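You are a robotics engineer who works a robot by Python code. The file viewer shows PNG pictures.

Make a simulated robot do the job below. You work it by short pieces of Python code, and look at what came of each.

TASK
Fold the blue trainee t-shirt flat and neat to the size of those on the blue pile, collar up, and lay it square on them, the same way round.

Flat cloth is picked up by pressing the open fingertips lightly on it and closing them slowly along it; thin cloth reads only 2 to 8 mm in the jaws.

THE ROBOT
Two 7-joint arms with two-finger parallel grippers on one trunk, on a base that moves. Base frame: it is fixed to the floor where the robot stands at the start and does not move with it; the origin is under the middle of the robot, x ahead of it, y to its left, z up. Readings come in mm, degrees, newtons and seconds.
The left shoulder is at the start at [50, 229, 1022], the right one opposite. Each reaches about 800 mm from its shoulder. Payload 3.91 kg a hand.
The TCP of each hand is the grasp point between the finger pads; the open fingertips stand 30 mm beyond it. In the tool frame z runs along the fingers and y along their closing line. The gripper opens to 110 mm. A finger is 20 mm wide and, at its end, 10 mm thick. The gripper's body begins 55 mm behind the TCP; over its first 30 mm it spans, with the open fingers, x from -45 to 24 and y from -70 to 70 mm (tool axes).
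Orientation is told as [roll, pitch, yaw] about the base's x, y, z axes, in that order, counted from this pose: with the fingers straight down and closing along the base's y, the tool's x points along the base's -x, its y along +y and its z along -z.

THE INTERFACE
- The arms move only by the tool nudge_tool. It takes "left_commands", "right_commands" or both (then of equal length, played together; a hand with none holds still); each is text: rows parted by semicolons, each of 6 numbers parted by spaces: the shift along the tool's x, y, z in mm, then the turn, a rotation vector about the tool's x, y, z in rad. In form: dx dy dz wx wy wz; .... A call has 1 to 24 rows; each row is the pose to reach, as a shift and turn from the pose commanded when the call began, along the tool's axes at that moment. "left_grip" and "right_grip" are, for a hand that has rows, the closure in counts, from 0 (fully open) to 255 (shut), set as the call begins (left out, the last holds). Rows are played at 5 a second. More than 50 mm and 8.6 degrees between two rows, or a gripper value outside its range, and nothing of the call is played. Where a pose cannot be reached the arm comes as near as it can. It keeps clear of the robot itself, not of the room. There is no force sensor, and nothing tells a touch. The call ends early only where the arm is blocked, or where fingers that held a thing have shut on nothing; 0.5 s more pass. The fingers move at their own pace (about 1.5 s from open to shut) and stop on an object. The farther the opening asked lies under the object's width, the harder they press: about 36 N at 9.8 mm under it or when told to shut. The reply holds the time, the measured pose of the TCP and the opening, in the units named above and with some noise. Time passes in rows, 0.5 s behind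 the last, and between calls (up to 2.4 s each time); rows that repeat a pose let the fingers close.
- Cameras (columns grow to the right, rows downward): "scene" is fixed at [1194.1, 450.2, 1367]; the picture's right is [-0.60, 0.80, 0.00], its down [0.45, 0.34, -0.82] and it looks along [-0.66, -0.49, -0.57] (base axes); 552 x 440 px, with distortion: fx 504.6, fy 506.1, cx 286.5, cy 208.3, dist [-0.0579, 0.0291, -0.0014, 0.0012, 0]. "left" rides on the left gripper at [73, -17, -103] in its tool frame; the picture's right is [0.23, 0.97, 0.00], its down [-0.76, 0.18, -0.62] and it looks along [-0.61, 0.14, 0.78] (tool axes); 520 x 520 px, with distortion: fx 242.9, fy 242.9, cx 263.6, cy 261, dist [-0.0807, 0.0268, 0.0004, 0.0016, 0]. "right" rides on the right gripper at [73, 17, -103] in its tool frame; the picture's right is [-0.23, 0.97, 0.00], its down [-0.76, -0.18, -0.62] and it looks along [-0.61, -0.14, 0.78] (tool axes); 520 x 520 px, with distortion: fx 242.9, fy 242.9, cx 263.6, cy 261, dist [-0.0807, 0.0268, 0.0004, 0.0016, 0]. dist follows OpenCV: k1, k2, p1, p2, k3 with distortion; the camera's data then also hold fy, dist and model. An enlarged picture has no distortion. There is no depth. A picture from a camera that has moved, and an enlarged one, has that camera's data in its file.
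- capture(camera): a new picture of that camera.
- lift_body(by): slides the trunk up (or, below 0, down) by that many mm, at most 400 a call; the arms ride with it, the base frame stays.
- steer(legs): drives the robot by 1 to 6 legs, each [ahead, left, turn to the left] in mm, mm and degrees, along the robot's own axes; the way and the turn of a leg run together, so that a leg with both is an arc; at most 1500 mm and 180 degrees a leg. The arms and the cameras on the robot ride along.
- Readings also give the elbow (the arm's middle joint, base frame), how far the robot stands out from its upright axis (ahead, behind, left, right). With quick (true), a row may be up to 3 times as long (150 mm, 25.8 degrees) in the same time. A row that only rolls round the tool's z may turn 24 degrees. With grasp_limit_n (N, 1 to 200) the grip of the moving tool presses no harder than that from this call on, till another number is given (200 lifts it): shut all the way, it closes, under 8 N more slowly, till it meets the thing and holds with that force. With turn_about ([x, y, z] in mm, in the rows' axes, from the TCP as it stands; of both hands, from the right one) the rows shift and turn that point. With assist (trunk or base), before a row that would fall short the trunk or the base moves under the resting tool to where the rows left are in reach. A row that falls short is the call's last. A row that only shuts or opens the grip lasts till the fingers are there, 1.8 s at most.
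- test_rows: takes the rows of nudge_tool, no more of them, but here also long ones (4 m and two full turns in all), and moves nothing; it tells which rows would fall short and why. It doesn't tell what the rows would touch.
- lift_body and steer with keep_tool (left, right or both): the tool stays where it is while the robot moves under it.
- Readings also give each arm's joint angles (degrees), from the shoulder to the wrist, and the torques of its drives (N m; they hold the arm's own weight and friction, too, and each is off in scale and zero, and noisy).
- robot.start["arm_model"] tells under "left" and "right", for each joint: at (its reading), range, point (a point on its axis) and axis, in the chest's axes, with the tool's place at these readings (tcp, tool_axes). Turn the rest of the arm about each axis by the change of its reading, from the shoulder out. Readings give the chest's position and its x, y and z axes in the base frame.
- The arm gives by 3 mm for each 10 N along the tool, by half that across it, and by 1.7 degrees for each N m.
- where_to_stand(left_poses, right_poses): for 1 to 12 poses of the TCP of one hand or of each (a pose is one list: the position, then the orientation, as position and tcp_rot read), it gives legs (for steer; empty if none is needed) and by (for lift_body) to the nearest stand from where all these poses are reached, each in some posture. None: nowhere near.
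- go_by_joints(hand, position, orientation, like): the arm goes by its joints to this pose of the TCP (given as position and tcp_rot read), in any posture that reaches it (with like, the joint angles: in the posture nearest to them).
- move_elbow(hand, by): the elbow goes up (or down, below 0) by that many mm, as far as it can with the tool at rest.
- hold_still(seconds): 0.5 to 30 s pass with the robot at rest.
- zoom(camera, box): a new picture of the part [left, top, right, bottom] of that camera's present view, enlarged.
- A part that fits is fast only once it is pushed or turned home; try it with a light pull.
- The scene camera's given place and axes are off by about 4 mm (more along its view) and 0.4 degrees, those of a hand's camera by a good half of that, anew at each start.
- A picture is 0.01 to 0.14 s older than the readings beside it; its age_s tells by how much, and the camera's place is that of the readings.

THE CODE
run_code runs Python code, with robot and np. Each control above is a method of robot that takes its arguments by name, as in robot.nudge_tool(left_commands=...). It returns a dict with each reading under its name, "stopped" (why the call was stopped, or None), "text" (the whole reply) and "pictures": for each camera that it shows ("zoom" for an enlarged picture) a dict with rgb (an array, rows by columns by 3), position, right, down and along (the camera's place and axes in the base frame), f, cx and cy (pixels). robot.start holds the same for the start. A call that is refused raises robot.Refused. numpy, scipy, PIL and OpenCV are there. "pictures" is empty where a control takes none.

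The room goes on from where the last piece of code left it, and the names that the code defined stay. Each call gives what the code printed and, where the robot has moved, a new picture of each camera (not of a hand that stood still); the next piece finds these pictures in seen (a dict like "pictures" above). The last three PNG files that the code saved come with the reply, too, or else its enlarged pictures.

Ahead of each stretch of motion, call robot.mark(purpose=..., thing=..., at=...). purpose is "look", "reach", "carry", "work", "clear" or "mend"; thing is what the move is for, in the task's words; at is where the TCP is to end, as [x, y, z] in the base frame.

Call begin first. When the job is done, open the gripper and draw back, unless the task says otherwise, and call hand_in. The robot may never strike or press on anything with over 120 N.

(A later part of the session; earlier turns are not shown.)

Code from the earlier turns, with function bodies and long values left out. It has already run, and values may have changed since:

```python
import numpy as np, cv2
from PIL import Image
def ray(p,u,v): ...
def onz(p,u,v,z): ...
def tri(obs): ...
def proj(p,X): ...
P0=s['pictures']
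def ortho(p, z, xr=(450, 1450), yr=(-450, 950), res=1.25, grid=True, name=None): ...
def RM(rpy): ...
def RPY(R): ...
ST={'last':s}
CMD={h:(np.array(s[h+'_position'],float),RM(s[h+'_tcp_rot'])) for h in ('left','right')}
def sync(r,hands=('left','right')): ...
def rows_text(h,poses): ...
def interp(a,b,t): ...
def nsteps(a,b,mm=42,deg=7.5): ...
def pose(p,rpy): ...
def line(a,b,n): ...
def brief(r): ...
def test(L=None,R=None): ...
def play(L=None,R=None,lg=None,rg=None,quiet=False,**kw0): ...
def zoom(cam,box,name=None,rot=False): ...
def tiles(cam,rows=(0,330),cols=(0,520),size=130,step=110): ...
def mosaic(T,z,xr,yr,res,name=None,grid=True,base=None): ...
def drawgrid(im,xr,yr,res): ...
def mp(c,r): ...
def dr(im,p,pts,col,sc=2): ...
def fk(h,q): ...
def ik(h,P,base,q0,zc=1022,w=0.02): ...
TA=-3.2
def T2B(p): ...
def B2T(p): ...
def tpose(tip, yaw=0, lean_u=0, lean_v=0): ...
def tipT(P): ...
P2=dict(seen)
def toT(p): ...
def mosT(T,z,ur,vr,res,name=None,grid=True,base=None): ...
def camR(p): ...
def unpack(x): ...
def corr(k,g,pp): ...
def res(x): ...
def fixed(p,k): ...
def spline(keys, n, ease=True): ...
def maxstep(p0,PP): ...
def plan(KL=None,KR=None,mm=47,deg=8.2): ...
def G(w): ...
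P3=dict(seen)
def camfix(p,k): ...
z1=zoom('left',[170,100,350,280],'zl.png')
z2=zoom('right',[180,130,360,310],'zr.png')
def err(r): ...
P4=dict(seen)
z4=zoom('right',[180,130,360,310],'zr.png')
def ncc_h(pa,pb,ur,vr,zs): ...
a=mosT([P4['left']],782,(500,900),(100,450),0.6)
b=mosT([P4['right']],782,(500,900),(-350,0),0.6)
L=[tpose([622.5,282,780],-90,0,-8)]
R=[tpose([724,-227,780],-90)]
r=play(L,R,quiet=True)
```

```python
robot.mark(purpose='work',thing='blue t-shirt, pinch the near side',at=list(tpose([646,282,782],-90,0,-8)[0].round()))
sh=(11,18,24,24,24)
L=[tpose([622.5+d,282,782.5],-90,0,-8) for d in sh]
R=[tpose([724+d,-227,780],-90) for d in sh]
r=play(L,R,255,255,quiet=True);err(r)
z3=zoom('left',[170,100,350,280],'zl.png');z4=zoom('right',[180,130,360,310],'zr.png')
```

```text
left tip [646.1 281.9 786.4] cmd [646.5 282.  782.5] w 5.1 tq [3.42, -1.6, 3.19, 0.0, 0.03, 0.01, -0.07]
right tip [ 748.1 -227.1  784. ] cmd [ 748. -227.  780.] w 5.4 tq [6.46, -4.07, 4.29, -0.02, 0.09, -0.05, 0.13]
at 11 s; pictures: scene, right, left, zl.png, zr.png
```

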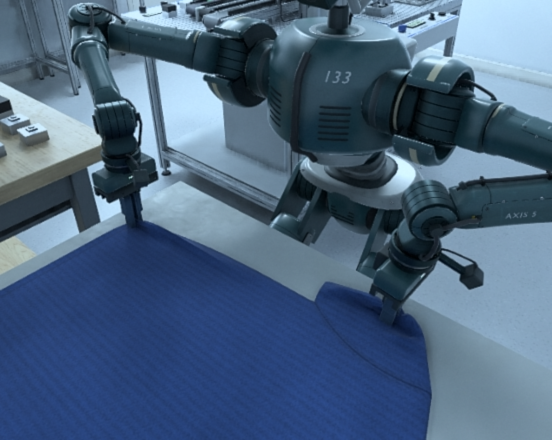

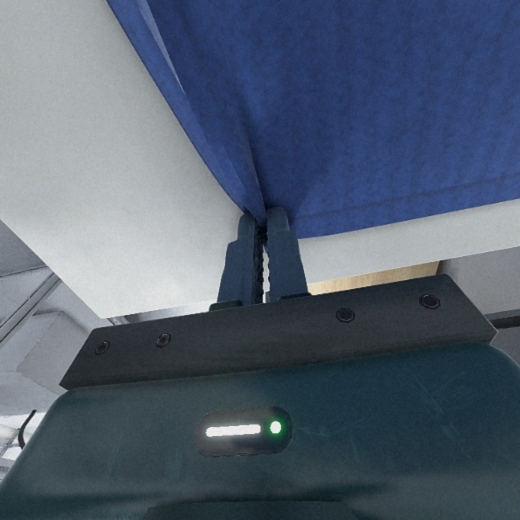

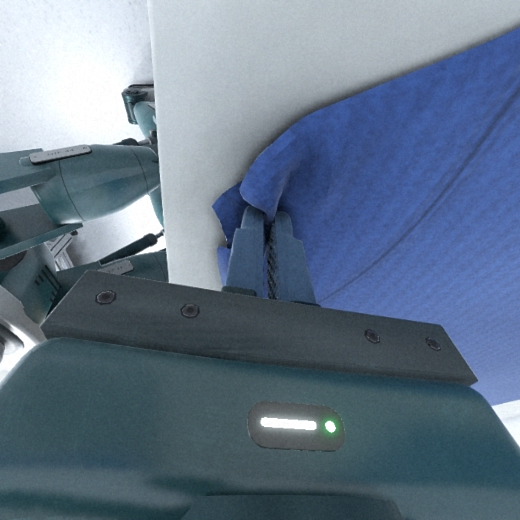

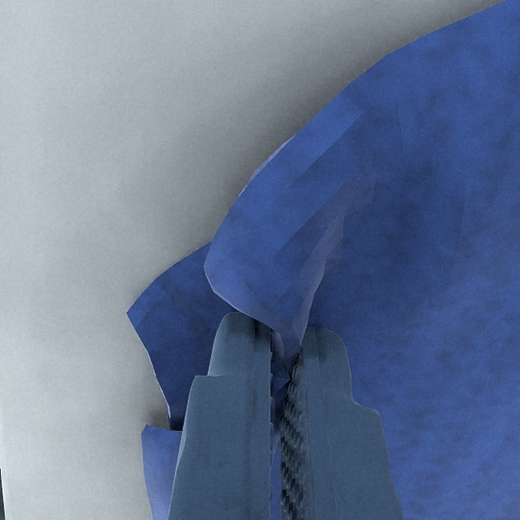

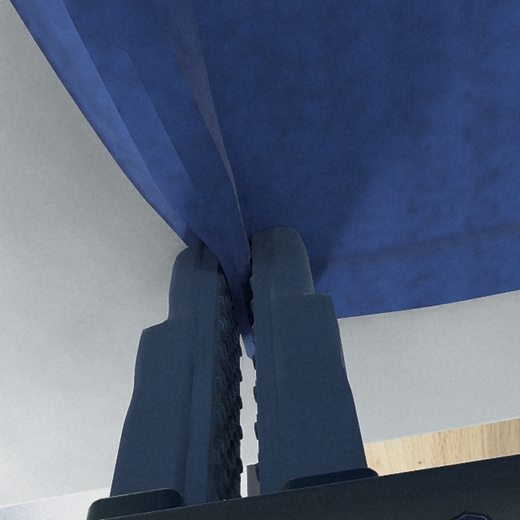

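```python
def foldpath(u0,u1,v0,v1,z0,z1,H,n,yaw,lu0,lu1,lv0=0,lv1=0):
    out=[]
    for i in range(1,n+1):
        t=i/n;te=t*0.55+0.45*(1-np.cos(np.pi*t))/2;th=np.pi*te
        a=0.75*(1-np.cos(th))/2+0.25*te
        out.append(tpose([u0+(u1-u0)*a,v0+(v1-v0)*te,z0+(z1-z0)*te+H*np.sin(th)],yaw,lu0+(lu1-lu0)*te,lv0+(lv1-lv0)*te))
    return out
n=13
L=foldpath(646.5,938,282,284,786,806,132,n,-90,0,-12,-8,0)
R=foldpath(748,842,-227,-229,784,802,48,n,-90,0,-25)
print(maxstep(CMD['left'],L),maxstep(CMD['right'],R))
tt=test(L,R)['text'];print(tt)
if 'every row' in tt:
    robot.mark(purpose='work',thing='blue t-shirt, fold the near side in',at=list(L[-1][0].round()))
    r=play(L,R,quiet=True);err(r)
```

```text
(np.float64(40.84998575231445), np.float64(1.391669449499111)) (np.float64(14.68345164271926), np.float64(2.4137299605646887))
every row is in reach
left tip [936.5 283.9 806.8] cmd [938. 284. 806.] w 3.4 tq [17.76, 0.25, 3.78, -1.38, -0.16, -0.12, 0.03]
right tip [ 841.3 -228.9  802.3] cmd [ 842. -229.  802.] w 3.4 tq [14.14, -1.52, 6.01, -1.4, 0.22, 0.37, 0.04]
at 14 s; pictures: scene, right, left
```

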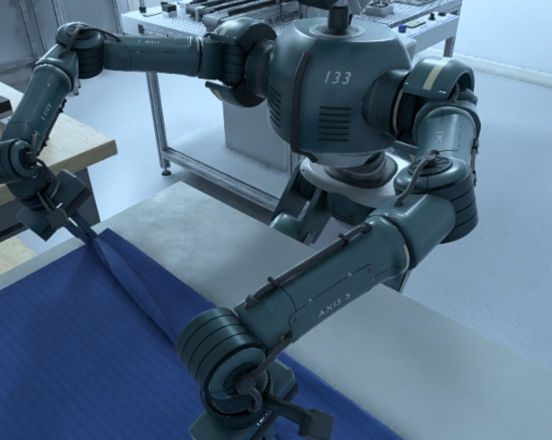

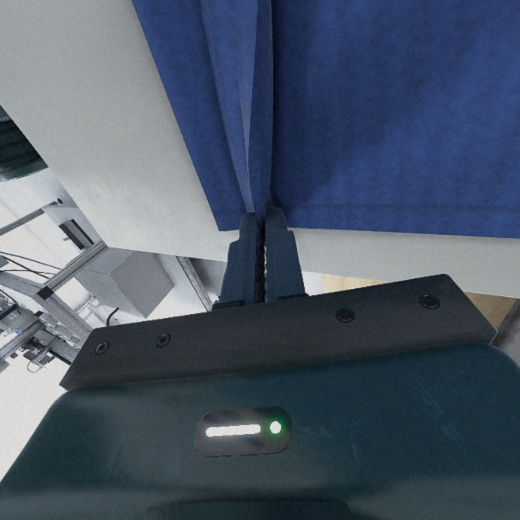

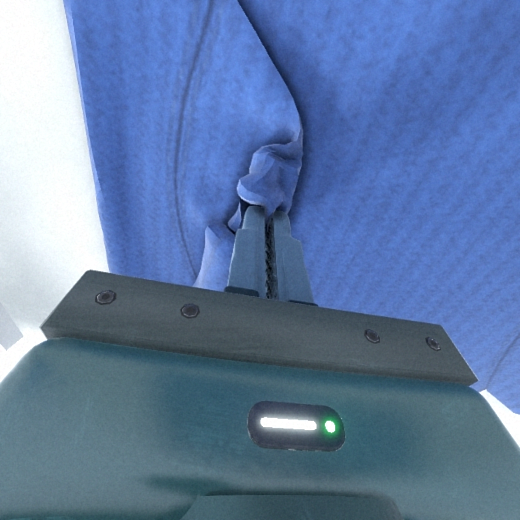

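```python
P5=dict(seen)
TS=tiles('scene',rows=(180,440),cols=(0,460),size=150,step=120)
mosT(TS,787,(560,1150),(-320,560),0.8,'s.png',base=P5['scene'])
a=mosT([P5['left']],787,(700,1100),(100,500),0.6);b=mosT([P5['right']],787,(700,1100),(-350,50),0.6)
Image.fromarray(np.hstack([drawgrid(a,(700,1100),(100,500),0.6),drawgrid(b,(700,1100),(-350,50),0.6)])).save('c.png')
z=zoom('scene',[50,190,270,370],'zs.png')
```

```text
at 14 s; pictures: s.png, c.png, zs.png
```

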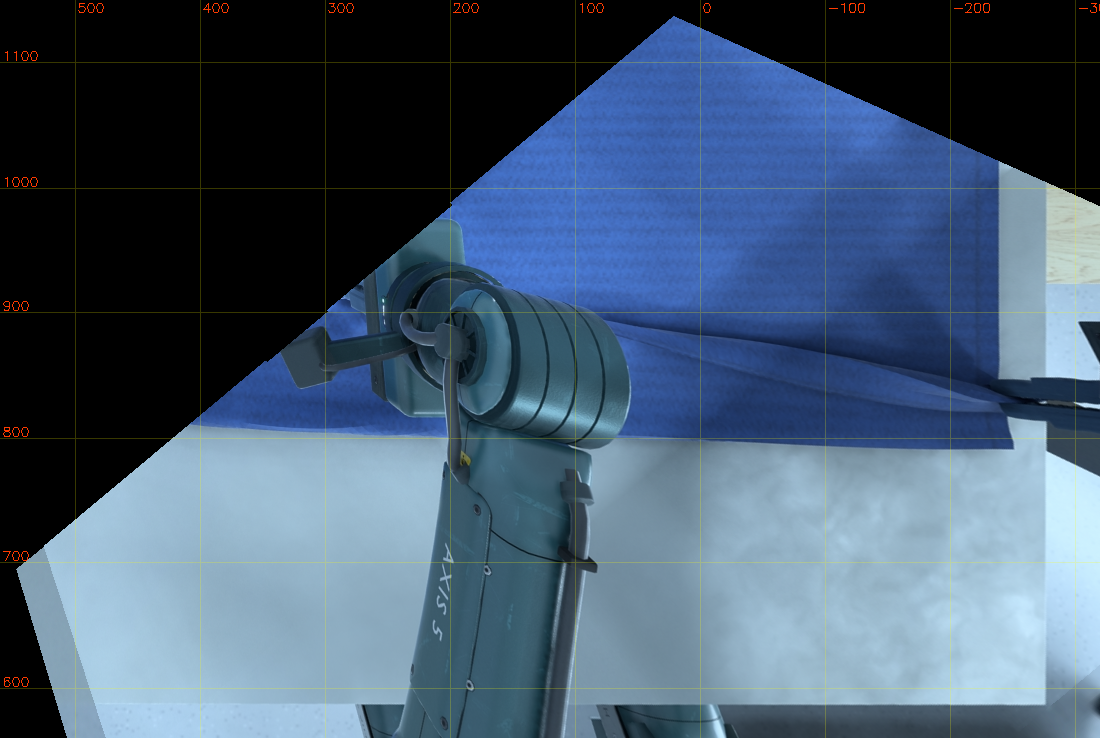

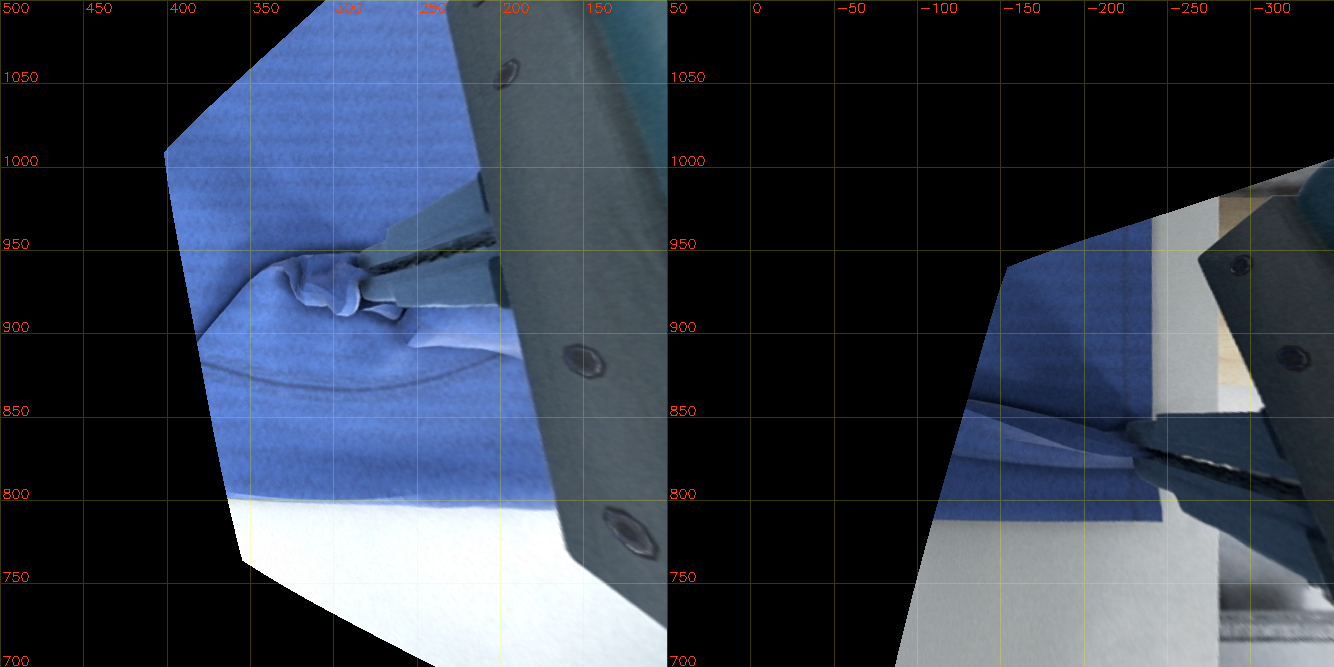

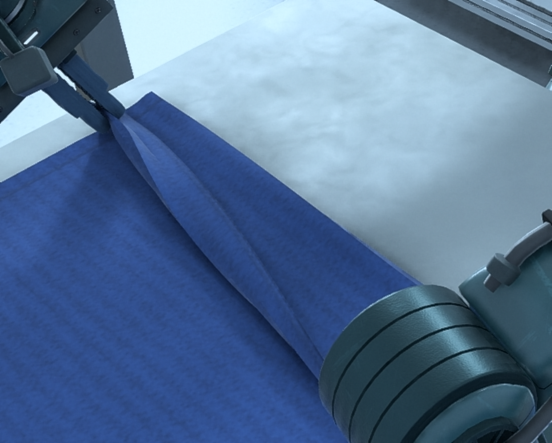

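```python
L=[tpose([938,284,802],-90,0*0-12),tpose([938,284,800],-90,-12)]
R=[tpose([852,-229,800],-90,-25),tpose([858,-229,798],-90,-25)]
r=play(L,R,quiet=True)
robot.mark(purpose='clear',thing='blue t-shirt, near flap',at=list(tpose([1040,284,880],-90,14)[0].round()))
L=[tpose([u,284,z],-90,l) for u,z,l in ((940,800,-11),(948,799,-9),(968,798,-5),(992,798,0),(1016,798,5),(1038,802,10),(1050,825,13),(1050,865,14),(1045,900,14))]
R=[tpose([u,-229,z],-90,l) for u,z,l in ((860,798,-24),(868,797,-21),(882,796,-16),(898,796,-11),(914,796,-6),(930,800,-2),(945,825,0),(962,865,0),(980,900,2))]
tt=test(L,R)['text'];print(tt)
if 'every row' in tt:
    r=play(L,R,G(30),G(30),quiet=True);err(r)
```

```text
every row is in reach
left tip [1043.8  283.7  901.1] cmd [1045.  284.  900.] w 29.2 tq [18.03, -0.94, 3.19, -1.72, -0.01, 0.21, -0.05]
right tip [ 979.4 -228.9  900.8] cmd [ 980. -229.  900.] w 29.6 tq [14.89, -2.71, 5.87, -2.06, -0.09, -0.01, 0.03]
at 17 s; pictures: scene, right, left
```

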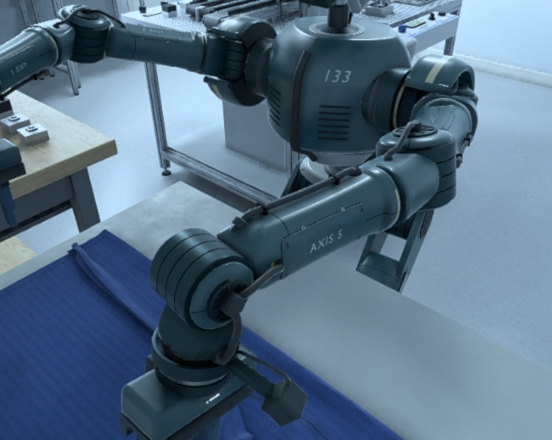

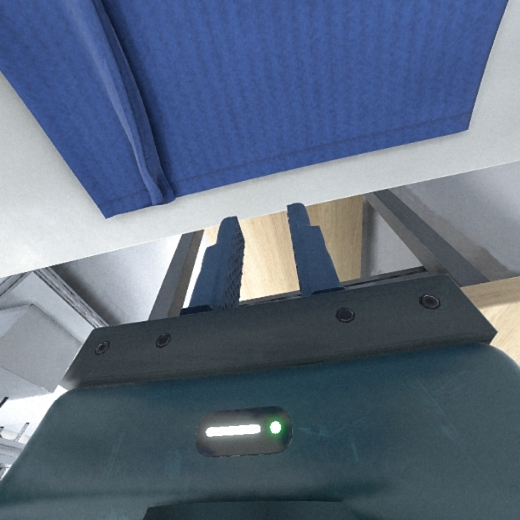

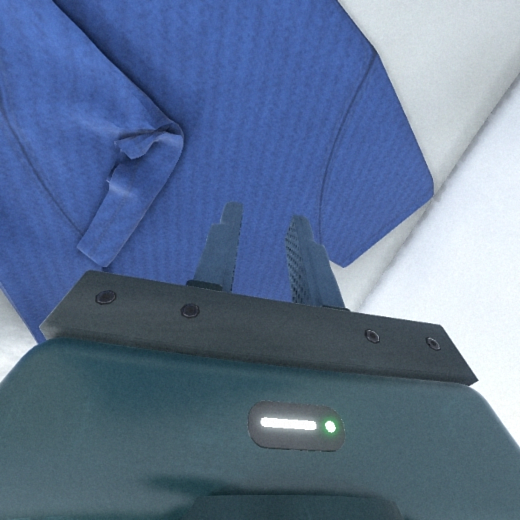

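```python
P6=dict(seen)
TS=tiles('scene',rows=(180,440),cols=(0,460),size=150,step=120)
TL=tiles('left',rows=(0,300),cols=(0,520),size=170,step=150);TR=tiles('right',rows=(0,240),cols=(0,520),size=170,step=150)
a=mosT(TL,787,(740,1340),(100,520),0.7,base=P6['left']);b=mosT(TR,787,(740,1340),(-320,100),0.7,base=P6['right'])
Image.fromarray(np.hstack([drawgrid(a,(740,1340),(100,520),0.7),drawgrid(b,(740,1340),(-320,100),0.7)])).save('c.png')
z=zoom('scene',[50,210,230,360],'zs.png')
z=zoom('left',[60,100,230,270],'zl.png')
```

```text
at 17 s; pictures: c.png, zs.png, zl.png
```

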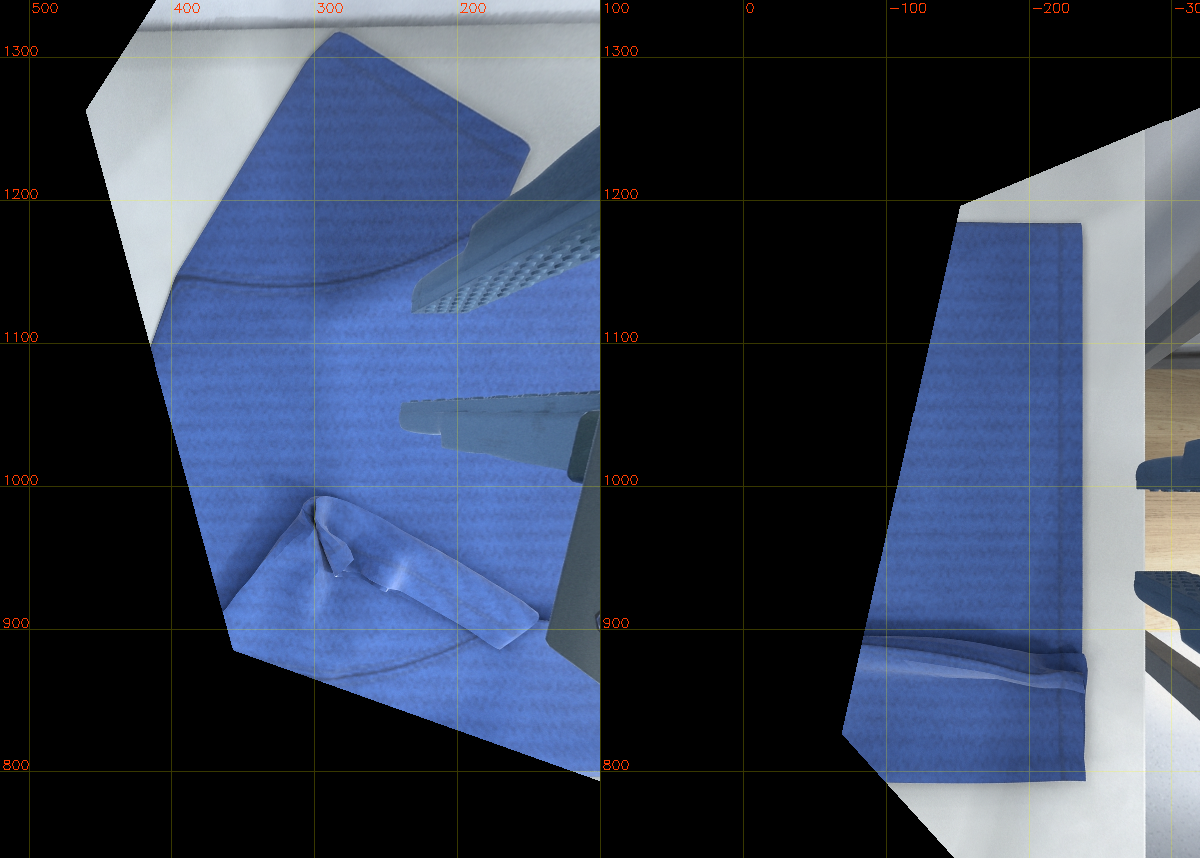

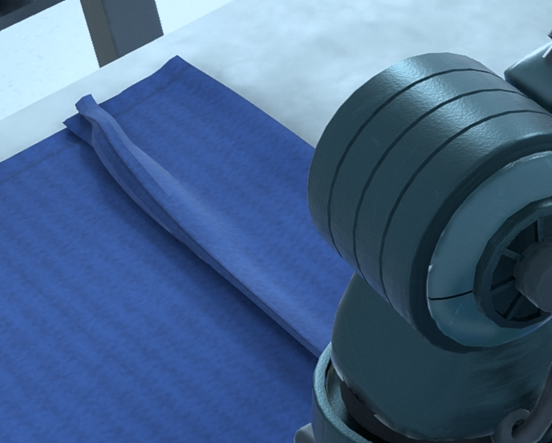

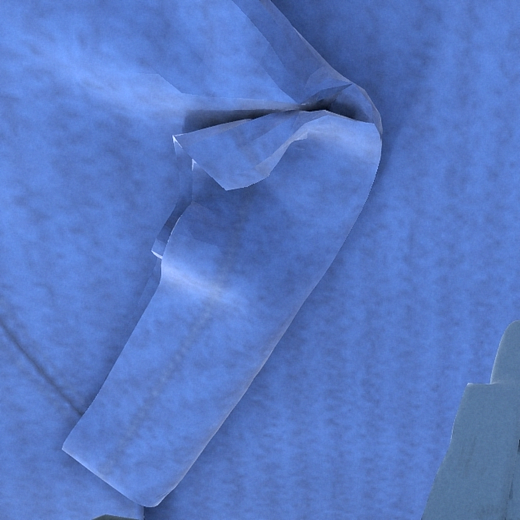

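```python
za=zoom('right',[100,130,200,230],'za.png');zb=zoom('scene',[60,222,150,295],'zb.png');zc=zoom('right',[40,0,200,160],'zc.png')
```

```text
at 17 s; pictures: za.png, zb.png, zc.png
```

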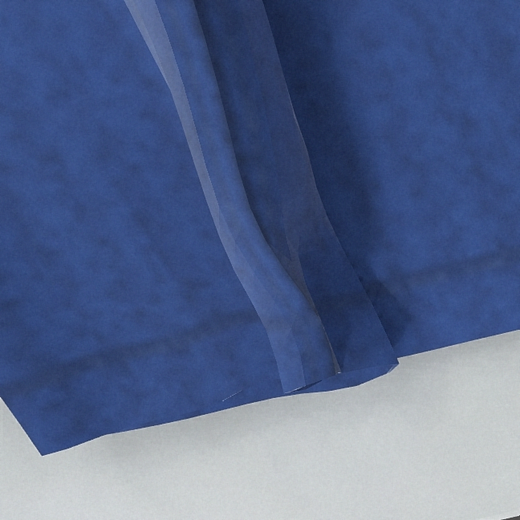

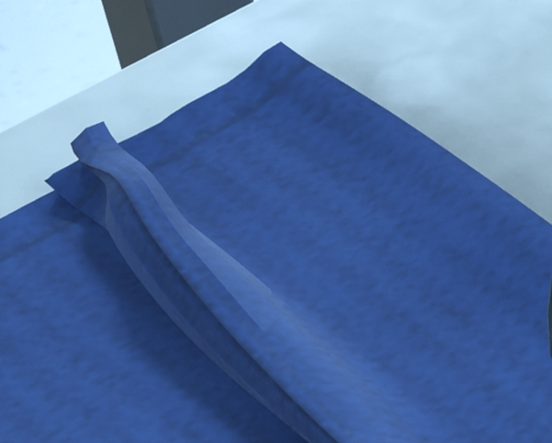

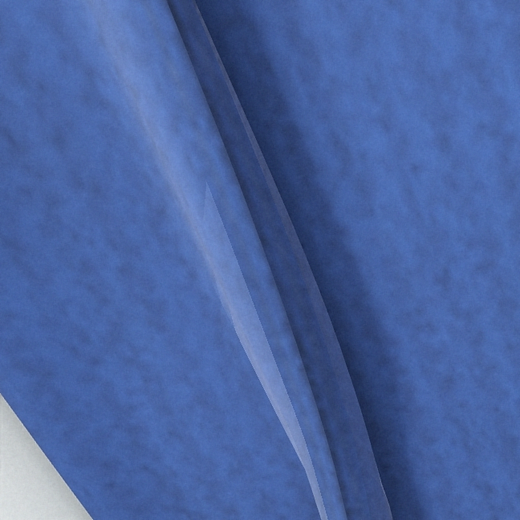

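```python
for nm,a_,b_ in (('flat corner',(399,362),(46,181)),('fold corner',(42,455),(281,42)),('ridge a',(284,394),(103,122)),('ridge b',(338,374),(71,143))):
    X_,e=tri([(za,*a_),(zb,*b_)]);print(nm,B2T(X_),e)
```

```text
flat corner [ 885.1 -236.6  792.1] [0.0, 0.0]
fold corner [ 803.  -235.9  797.9] [0.5, 0.5]
ridge a [ 864.7 -233.2  804.4] [0.4, 0.4]
ridge b [ 876.5 -232.2  803.5] [0.2, 0.2]
at 17 s; pictures: none, as the robot has not moved
```

```python
def bodyover(p,c,name,sc=2):
    im=cv2.resize(p['rgb'],None,fx=sc,fy=sc,interpolation=cv2.INTER_CUBIC).copy()
    for z in (600,700,750,800,850,900):
        pts=[[c[0]+x,c[1],z] for x in range(-100,201,10)]
        uv=proj(p,pts)*sc;uv=uv[(uv>-500).all(1)]
        if len(uv)>1: cv2.polylines(im,[uv.round().astype(np.int32)],False,(255,0,0),1)
        for x in (-100,-50,0,50,100,150,200):
            u=proj(p,[c[0]+x,c[1],z])[0]*sc
            cv2.circle(im,(int(u[0]),int(u[1])),3 if x==0 else 2,(255,255,0) if x==0 else (255,0,0),-1)
        u=proj(p,[c[0]+100,c[1],z])[0]*sc;cv2.putText(im,str(z),(int(u[0]),int(u[1])),0,0.45,(0,255,0),1)
    Image.fromarray(im).save(name)
q=dict(P3['left']);q['rgb']=P3['left']['rgb'][60:380,0:300].copy();q['cy']=q['cy']-60
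bodyover(q,(364.7,-38.9),'b1.png',3)
q=dict(P2['scene']);q['rgb']=P2['scene']['rgb'][40:300,230:480].copy();q['cy']=q['cy']-40;q['cx']=q['cx']-230
bodyover(q,(365.8,-38.6),'b2.png',4)
```

```text
at 17 s; pictures: b1.png, b2.png
```

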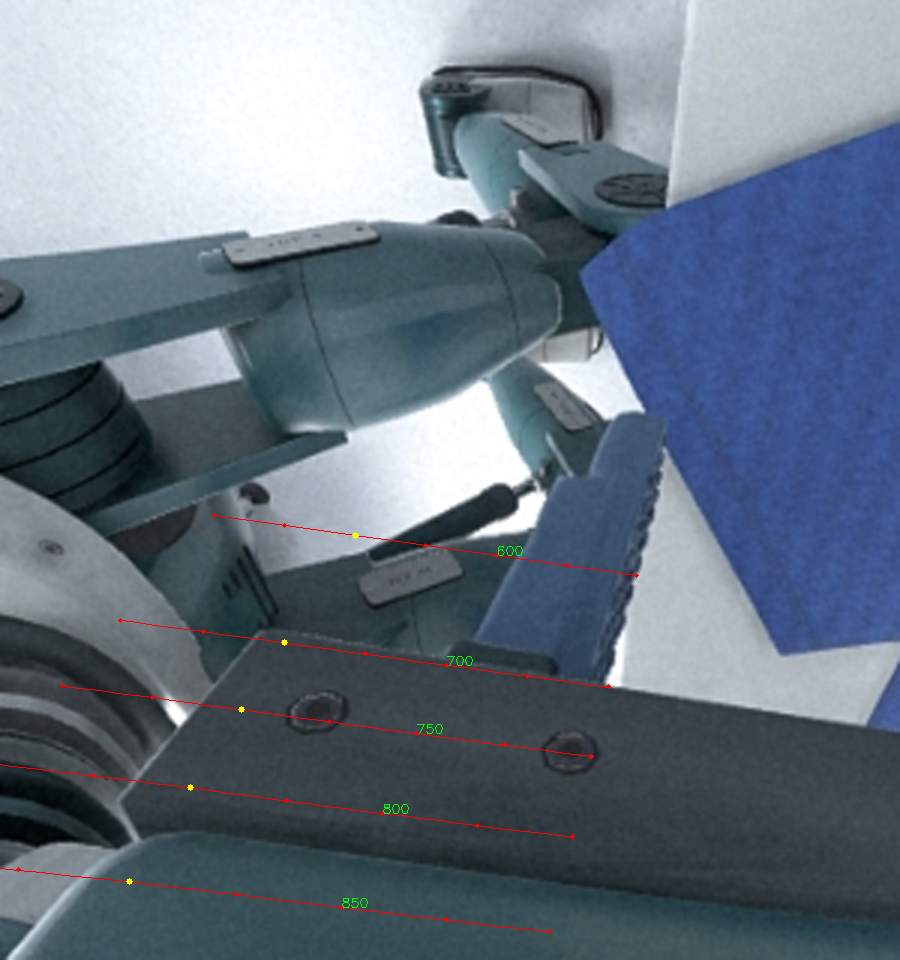

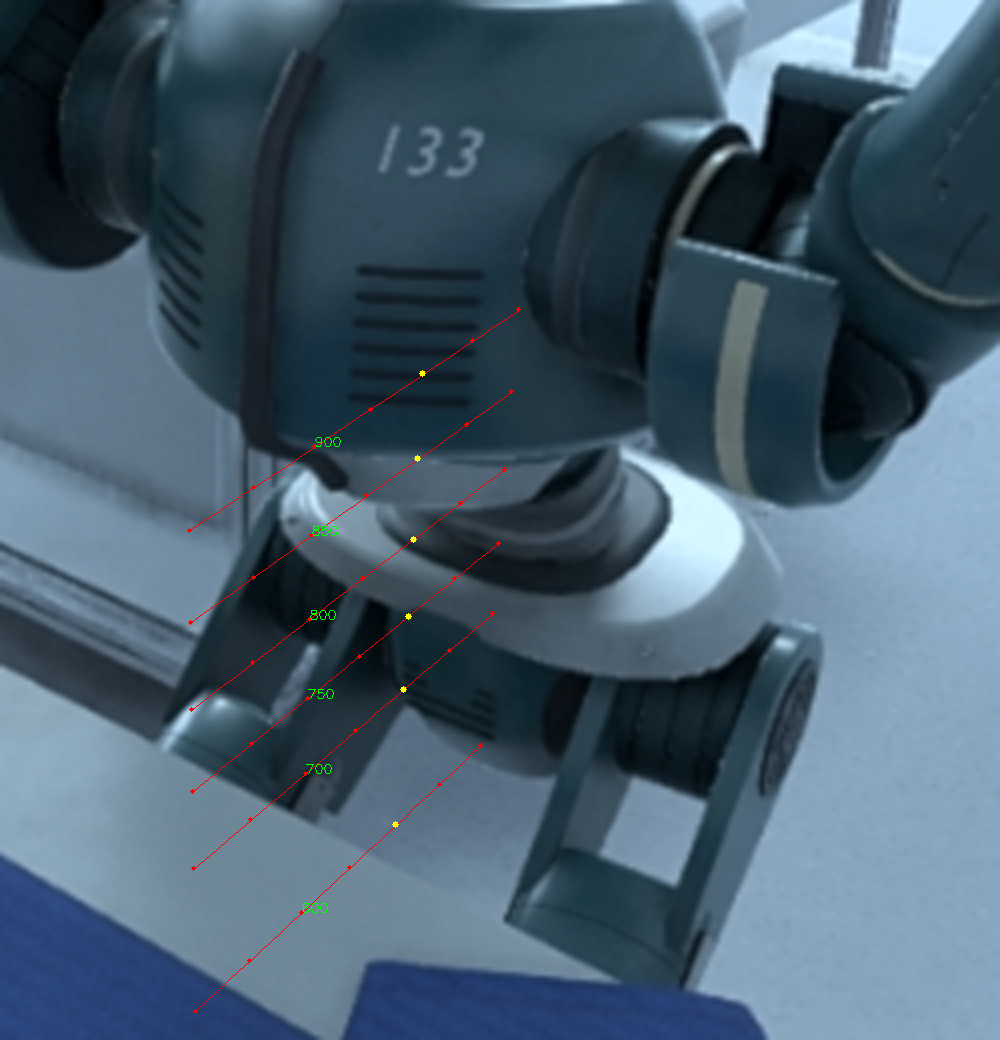

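```python
robot.mark(purpose='reach',thing='blue t-shirt, far sleeve and far hem corner',at=list(tpose([1293,272,790],0,30)[0].round()))
r=robot.steer(legs=[[172,10,0]]);sync(r);brief(r);err(r)
print(B2T(r['chest position']))
```

```text
left [1106.8, 228.9, 930.1] [13.8, 0.2, -93.0] w 29.2 q [102.3, 17.8, -104.5, 30.2, 102.9, -81.1, -81.6] elb [765.0, 271.0, 1084.0]
right [1019.6, -279.9, 930.7] [2.1, 0.0, -93.0] w 29.6 q [110.9, 29.0, -112.8, 59.3, -69.2, 87.4, -60.3] elb [736.0, -397.9, 1117.0]
t 20.9 base [419.0, -34.6, 0.4] chest [420.5, -35.4, 1024.8] out [730.0, 300.0, 360.0, 440.0] stopped stopped in leg 1: the robot was blocked (the scanner: something stands in the base's way); the commanded pose is now the measured one
left tip [1099.5  290.5  901. ] cmd [1099.5  290.5  901. ] w 29.2 tq [18.2, -0.32, 3.28, -1.35, -0.09, 0.24, 0.0]
right tip [1034.7 -222.5  900.7] cmd [1034.7 -222.5  900.7] w 29.6 tq [15.48, -2.61, 5.83, -1.78, -0.04, -0.09, 0.08]
[ 421.8  -11.9 1024.8]
at 21 s; pictures: scene, right, left
```

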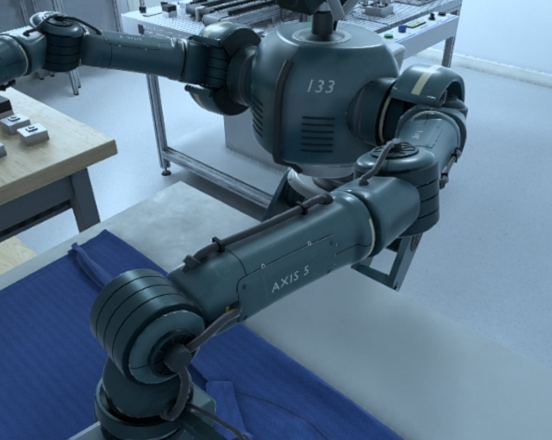

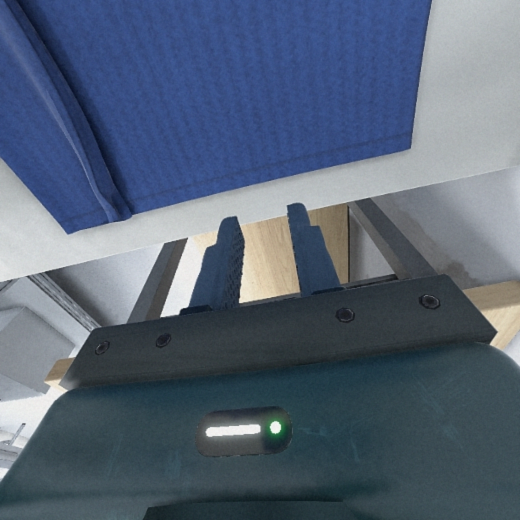

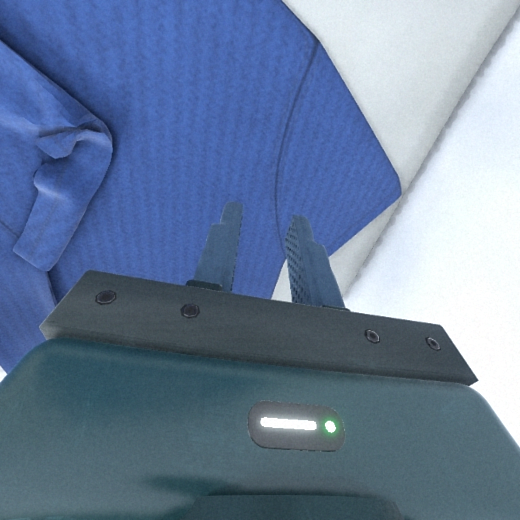

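```python
P7=dict(seen)
print(r['text'])
def asl(P): return [round(float(v),1) for v in np.r_[P[0],RPY(P[1])]]
for nm,Lp,Rp in (('far',[tpose([1293,272,790],0,30)],[tpose([1173,-227,784],-90)]),
                 ('far vertical',[tpose([1290,272,790],0,0)],[tpose([1173,-227,784],-90)]),
                 ('pile',[tpose([1160,790,850],0,30)],[tpose([1160,580,850],0,30)])):
    try:
        w=robot.where_to_stand(left_poses=[asl(p) for p in Lp],right_poses=[asl(p) for p in Rp]);print(nm,w['text'])
    except Exception as e: print(nm,e)
Image.fromarray(P0['right']['rgb'][0:300,130:400]).resize((1080,1200),Image.LANCZOS).save('a.png')
Image.fromarray(P0['left']['rgb'][0:260,0:300]).resize((1200,1040),Image.LANCZOS).save('b.png')
```

```text
t: 20.9
left_position: [1106.8, 228.9, 930.1]
left_tcp_rot: [13.8, 0.2, -93.0]
left_width: 29.2
left_joint angles: [102.3, 17.8, -104.5, 30.2, 102.9, -81.1, -81.6]
left_joint torques: [18.2, -0.32, 3.28, -1.35, -0.09, 0.24, 0.0]
left_elbow: [765.0, 271.0, 1084.0]
right_position: [1019.6, -279.9, 930.7]
right_tcp_rot: [2.1, 0.0, -93.0]
right_width: 29.6
right_joint angles: [110.9, 29.0, -112.8, 59.3, -69.2, 87.4, -60.3]
right_joint torques: [15.48, -2.61, 5.83, -1.78, -0.04, -0.09, 0.08]
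right_elbow: [736.0, -397.9, 1117.0]
trunk travel left (down, up): [-245.0, 258.0]
robot x, y, heading: [419.0, -34.6, 0.4]
stands out: [730.0, 300.0, 360.0, 440.0]
chest position: [420.5, -35.4, 1024.8]
chest axes: [[1.0, 0.003, 0.0], [-0.003, 1.0, 0.0], [0.0, 0.0, 1.0]]
stopped in leg 1: the robot was blocked (the scanner: something stands in the base's way); the commanded pose is now the measured one
far legs: None
by: None
far vertical legs: None
by: None
pile legs: None
by: None
at 21 s; pictures: scene, a.png, b.png
```

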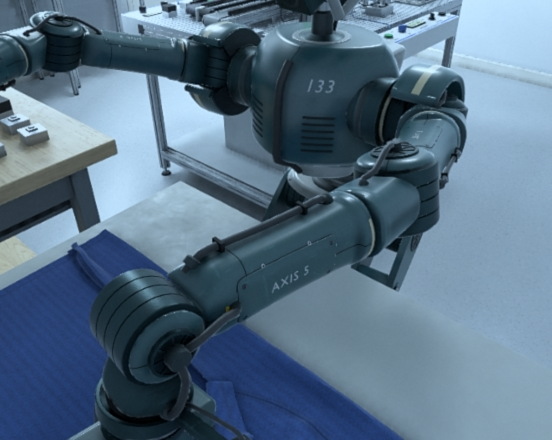

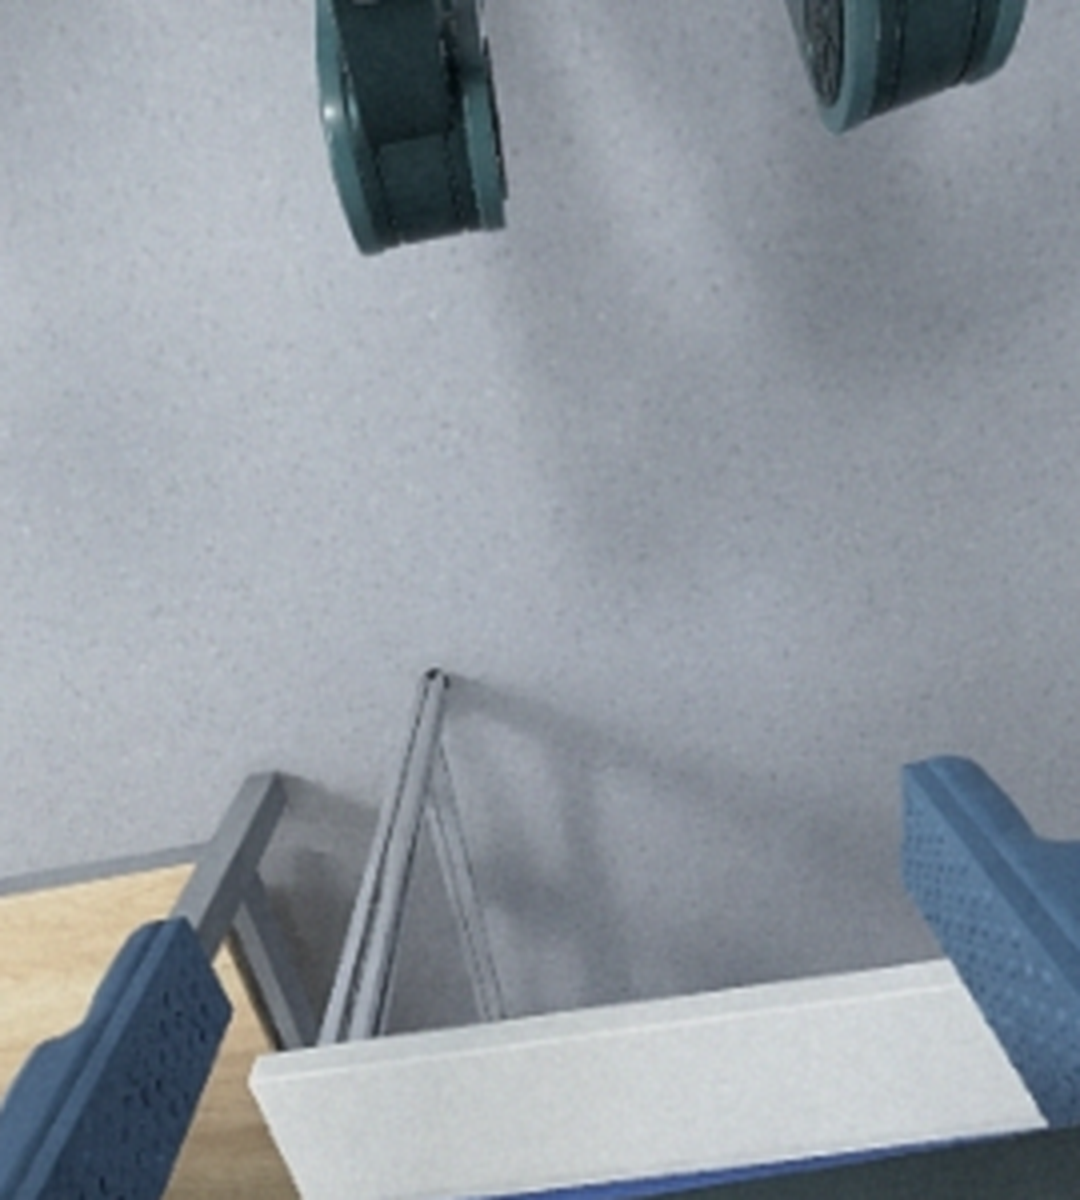

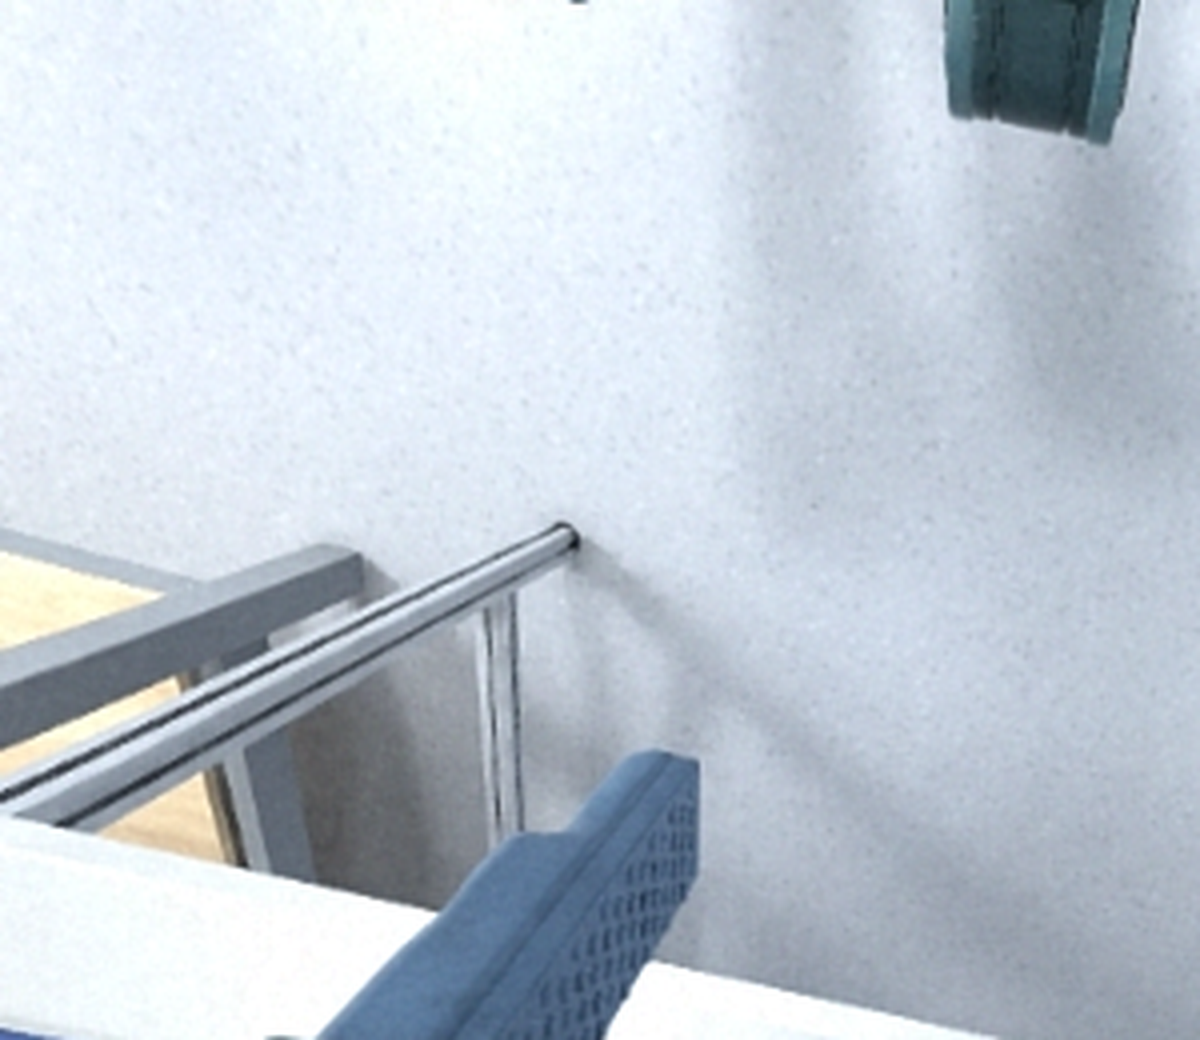

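```python
import time
def endof(legs):
    x,y,h=ST['last']['robot x, y, heading'];h=np.radians(h)
    for a,l,t in legs:
        t=np.radians(t)
        for i in range(50):
            hh=h+t*(i+.5)/50;x+=(a*np.cos(hh)-l*np.sin(hh))/50;y+=(a*np.sin(hh)+l*np.cos(hh))/50
        h+=t
    p=B2T([x,y,0]);return round(p[0]),round(p[1]),round(np.degrees(h)-TA,1)
def wts(Lp=None,Rp=None):
    kw={}
    if Lp: kw['left_poses']=[asl(p) for p in Lp]
    if Rp: kw['right_poses']=[asl(p) for p in Rp]
    w=robot.where_to_stand(**kw)
    return (None if w['legs'] is None else endof(w['legs'])),w['legs'],w['by']
t0=time.time()
for v in (0,100,200,300):
    for u in (1040,1080,1120,1160):
        print(v,u,wts([tpose([u,v+229,800],0)],[tpose([u,v-229,800],0)]),round(time.time()-t0))
        if time.time()-t0>80: break
```

```text
0 1040 (None, None, None) 0
0 1080 (None, None, None) 0
0 1120 (None, None, None) 0
0 1160 (None, None, None) 1
100 1040 (None, None, None) 1
100 1080 (None, None, None) 1
100 1120 (None, None, None) 1
100 1160 (None, None, None) 1
200 1040 (None, None, None) 1
200 1080 (None, None, None) 1
200 1120 (None, None, None) 2
200 1160 (None, None, None) 2
300 1040 (None, None, None) 2
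300 1080 (None, None, None) 2
300 1120 (None, None, None) 2
300 1160 (None, None, None) 2
at 21 s; pictures: scene
```

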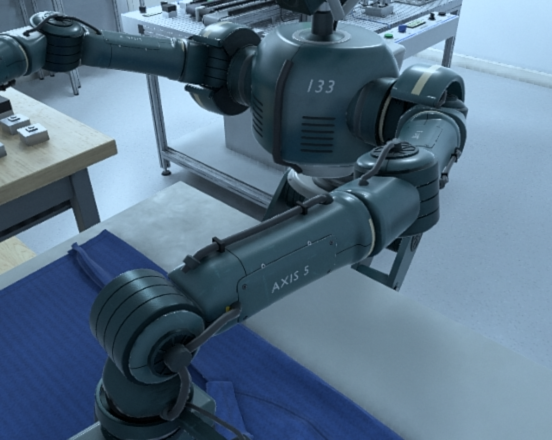

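```python
for v in (-12,100,200,300,400):
    for u in (800,900,950,980,1010):
        print(v,u,wts([tpose([u,v+229,800],0)],[tpose([u,v-229,800],0)]))
for u in (1050,1100,1150,1200,1250):
    print('L',u,wts([tpose([u,300,800],0)]),'R',wts(None,[tpose([u,0,800],0)]))
```

```text
-12 800 ((420, -11, np.float64(3.6)), [], 0.0)
-12 900 ((420, -11, np.float64(3.6)), [], 0.0)
-12 950 ((420, -11, np.float64(3.6)), [], 0.0)
-12 980 ((420, -11, np.float64(3.6)), [], 0.0)
-12 1010 ((420, -11, np.float64(3.6)), [], 0.0)
100 800 ((420, -11, np.float64(3.6)), [], 0.0)
100 900 ((420, -11, np.float64(3.6)), [], 0.0)
100 950 ((420, -11, np.float64(3.6)), [], 0.0)
100 980 ((416, 64, np.float64(3.6)), [[0.0, 75.0, 0.0]], 0.0)
100 1010 ((416, 64, np.float64(3.6)), [[0.0, 75.0, 0.0]], 0.0)
200 800 ((420, -11, np.float64(3.6)), [], 0.0)
200 900 ((420, -11, np.float64(3.6)), [], 0.0)
200 950 ((411, 139, np.float64(3.6)), [[0.0, 150.0, 0.0]], 0.0)
200 980 ((411, 139, np.float64(3.6)), [[0.0, 150.0, 0.0]], 0.0)
200 1010 ((411, 139, np.float64(3.6)), [[0.0, 150.0, 0.0]], 0.0)
300 800 ((420, -11, np.float64(3.6)), [], 0.0)
300 900 ((411, 139, np.float64(3.6)), [[0.0, 150.0, 0.0]], 0.0)
300 950 ((406, 213, np.float64(3.6)), [[0.0, 225.0, 0.0]], 0.0)
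300 980 ((406, 213, np.float64(3.6)), [[0.0, 225.0, 0.0]], 0.0)
300 1010 ((406, 213, np.float64(3.6)), [[0.0, 225.0, 0.0]], 0.0)
400 800 ((416, 64, np.float64(3.6)), [[0.0, 75.0, 0.0]], 0.0)
400 900 ((406, 213, np.float64(3.6)), [[0.0, 225.0, 0.0]], 0.0)
400 950 ((401, 288, np.float64(3.6)), [[0.0, 300.0, 0.0]], 0.0)
400 980 ((401, 288, np.float64(3.6)), [[0.0, 300.0, 0.0]], 0.0)
400 1010 ((401, 288, np.float64(3.6)), [[0.0, 300.0, 0.0]], 0.0)
L 1050 ((416, 64, np.float64(-11.4)), [[0.0, 75.0, 0.0], [0.0, 0.0, -15.0]], 0.0) R ((345, -16, np.float64(63.6)), [[-75.0, 0.0, 0.0], [0.0, 0.0, 60.0]], 0.0)
L 1100 ((336, 134, np.float64(-56.4)), [[-75.0, 150.0, 0.0], [0.0, 0.0, -60.0]], 0.0) R ((345, -16, np.float64(63.6)), [[-75.0, 0.0, 0.0], [0.0, 0.0, 60.0]], 0.0)
L 1150 (None, None, None) R ((345, -16, np.float64(63.6)), [[-75.0, 0.0, 0.0], [0.0, 0.0, 60.0]], 0.0)
L 1200 (None, None, None) R (None, None, None)
L 1250 (None, None, None) R (None, None, None)
at 21 s; pictures: scene
```

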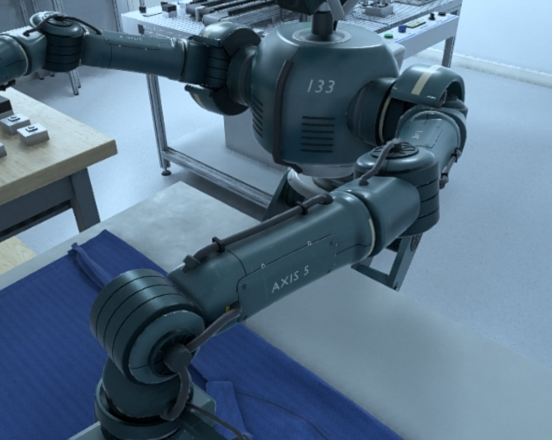

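```python
seenst=set()
for z in (800,1000,1200,1400):
    for v in (50,140,215,290):
        out=[]
        for u in (1030,1050,1070):
            a=wts([tpose([u,v+229,z],0)],[tpose([u,v-229,z],0)]);out.append((a[0],a[2]))
        print(z,v,out)
print('left limit')
for v in (600,700,750,800,850,900):
    for u in (800,900,1000):
        a=wts([tpose([u,v+200,900],0,30)],[tpose([u,v,900],0,30)]);print(v,u,a)
```

```text
800 50 [((420, -11, np.float64(3.6)), 0.0), (None, None), (None, None)]
800 140 [((411, 139, np.float64(3.6)), 0.0), (None, None), (None, None)]
800 215 [(None, None), (None, None), (None, None)]
800 290 [(None, None), (None, None), (None, None)]
1000 50 [((420, -11, np.float64(3.6)), 200.0), (None, None), (None, None)]
1000 140 [(None, None), (None, None), (None, None)]
1000 215 [(None, None), (None, None), (None, None)]
1000 290 [(None, None), (None, None), (None, None)]
1200 50 [(None, None), (None, None), (None, None)]
1200 140 [(None, None), (None, None), (None, None)]
1200 215 [(None, None), (None, None), (None, None)]
1200 290 [(None, None), (None, None), (None, None)]
1400 50 [(None, None), (None, None), (None, None)]
1400 140 [(None, None), (None, None), (None, None)]
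1400 215 [(None, None), (None, None), (None, None)]
1400 290 [(None, None), (None, None), (None, None)]
left limit
600 800 ((401, 288, np.float64(18.6)), [[0.0, 300.0, 0.0], [0.0, 0.0, 15.0]], 0.0)
600 900 ((401, 288, np.float64(18.6)), [[0.0, 300.0, 0.0], [0.0, 0.0, 15.0]], 100.0)
600 1000 (None, None, None)
700 800 (None, None, None)
700 900 (None, None, None)
700 1000 (None, None, None)
750 800 (None, None, None)
750 900 (None, None, None)
750 1000 (None, None, None)
800 800 (None, None, None)
800 900 (None, None, None)
800 1000 (None, None, None)
850 800 (None, None, None)
850 900 (None, None, None)
850 1000 (None, None, None)
900 800 (None, None, None)
900 900 (None, None, None)
900 1000 (None, None, None)
at 21 s; pictures: scene
```

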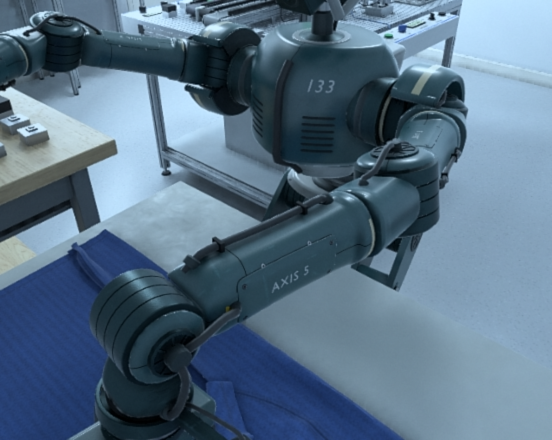

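```python
for u,v in ((200,0),(0,0),(-300,0),(600,-300),(600,-600),(600,-900),(400,500),(400,600),(400,700),(400,800),(400,1000),(0,700),(0,900)):
    print(u,v,wts([tpose([u,v+229,1000],0)],[tpose([u,v-229,1000],0)]))
print('spread')
for uc,vc in ((420,200),(420,290),(420,365),(420,440),(345,290),(345,365),(345,440),(270,365),(270,440),(195,440),(495,140),(495,215),(570,140)):
    Lp=[tpose([uc+50+540,vc+229,800],0),tpose([uc+50+100,vc+229+530,800],0)]
    Rp=[tpose([uc+50+540,vc-229,800],0),tpose([uc+50+100,vc-229-530,800],0)]
    print(uc,vc,wts(Lp,Rp))
```

```text
200 0 ((420, -11, np.float64(3.6)), [], 0.0)
0 0 ((345, -16, np.float64(3.6)), [[-75.0, 0.0, 0.0]], 0.0)
-300 0 ((46, -35, np.float64(3.6)), [[-375.0, 0.0, 0.0]], 0.0)
600 -300 ((345, -16, np.float64(3.6)), [[-75.0, 0.0, 0.0]], 0.0)
600 -600 ((285, -245, np.float64(3.6)), [[-150.0, -225.0, 0.0]], 0.0)
600 -900 ((378, -540, np.float64(3.6)), [[-75.0, -525.0, 0.0]], 0.0)
400 500 ((186, 124, np.float64(3.6)), [[-225.0, 150.0, 0.0]], 0.0)
400 600 ((182, 199, np.float64(3.6)), [[-225.0, 225.0, 0.0]], 0.0)
400 700 ((172, 349, np.float64(3.6)), [[-225.0, 375.0, 0.0]], 0.0)
400 800 ((247, 354, np.float64(18.6)), [[-150.0, 375.0, 0.0], [0.0, 0.0, 15.0]], 0.0)
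400 1000 (None, None, None)
0 700 ((247, 354, np.float64(3.6)), [[-150.0, 375.0, 0.0]], 200.0)
0 900 ((-525, 681, np.float64(3.6)), [[-900.0, 750.0, 0.0]], 200.0)
spread
420 200 ((406, 213, np.float64(3.6)), [[0.0, 225.0, 0.0]], 0.0)
420 290 ((401, 288, np.float64(3.6)), [[0.0, 300.0, 0.0]], 0.0)
420 365 (None, None, None)
420 440 (None, None, None)
345 290 ((401, 288, np.float64(3.6)), [[0.0, 300.0, 0.0]], 0.0)
345 365 (None, None, None)
345 440 (None, None, None)
270 365 ((247, 354, np.float64(3.6)), [[-150.0, 375.0, 0.0]], 0.0)
270 440 (None, None, None)
195 440 (None, None, None)
495 140 (None, None, None)
495 215 (None, None, None)
570 140 (None, None, None)
at 21 s; pictures: scene
```

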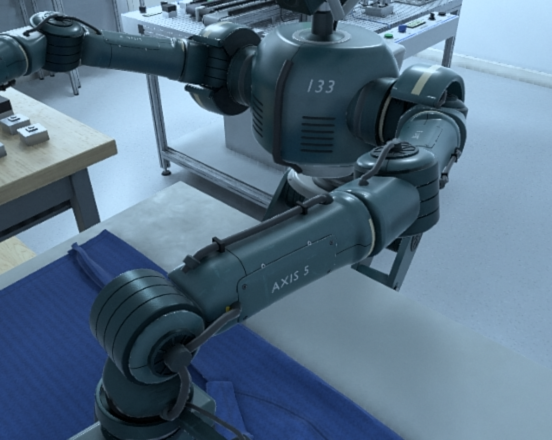

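```python
robot.mark(purpose='reach',thing='blue t-shirt, far sleeve and far hem corner',at=list(tpose([1293,272,790],0,30)[0].round()))
r=robot.steer(legs=[[0,60,0],[118,5,0]]);sync(r);brief(r);err(r)
print(B2T(r['chest position']))
```

```text
left [1148.6, 290.3, 930.2] [13.8, 0.2, -93.0] w 29.2 q [102.3, 17.8, -104.5, 30.2, 102.9, -81.1, -81.6] elb [805.9, 332.1, 1083.9]
right [1061.1, -218.4, 930.4] [2.1, 0.0, -93.0] w 29.6 q [110.9, 29.0, -112.8, 59.3, -69.2, 87.4, -60.3] elb [778.0, -335.9, 1116.9]
t 25.0 base [462.4, 26.3, 0.1] chest [462.1, 26.2, 1024.7] out [730.0, 300.0, 360.0, 440.0] stopped stopped in leg 2: the robot was blocked (the scanner: something stands in the base's way); the commanded pose is now the measured one
left tip [1137.8  354.1  901.1] cmd [1137.8  354.1  901.1] w 29.2 tq [18.24, -0.4, 3.13, -1.44, -0.07, 0.24, -0.02]
right tip [1072.7 -158.8  900.4] cmd [1072.7 -158.8  900.4] w 29.6 tq [15.46, -2.21, 5.69, -1.88, -0.05, -0.1, 0.1]
[ 459.9   52.  1024.7]
at 25 s; pictures: scene, right, left
```

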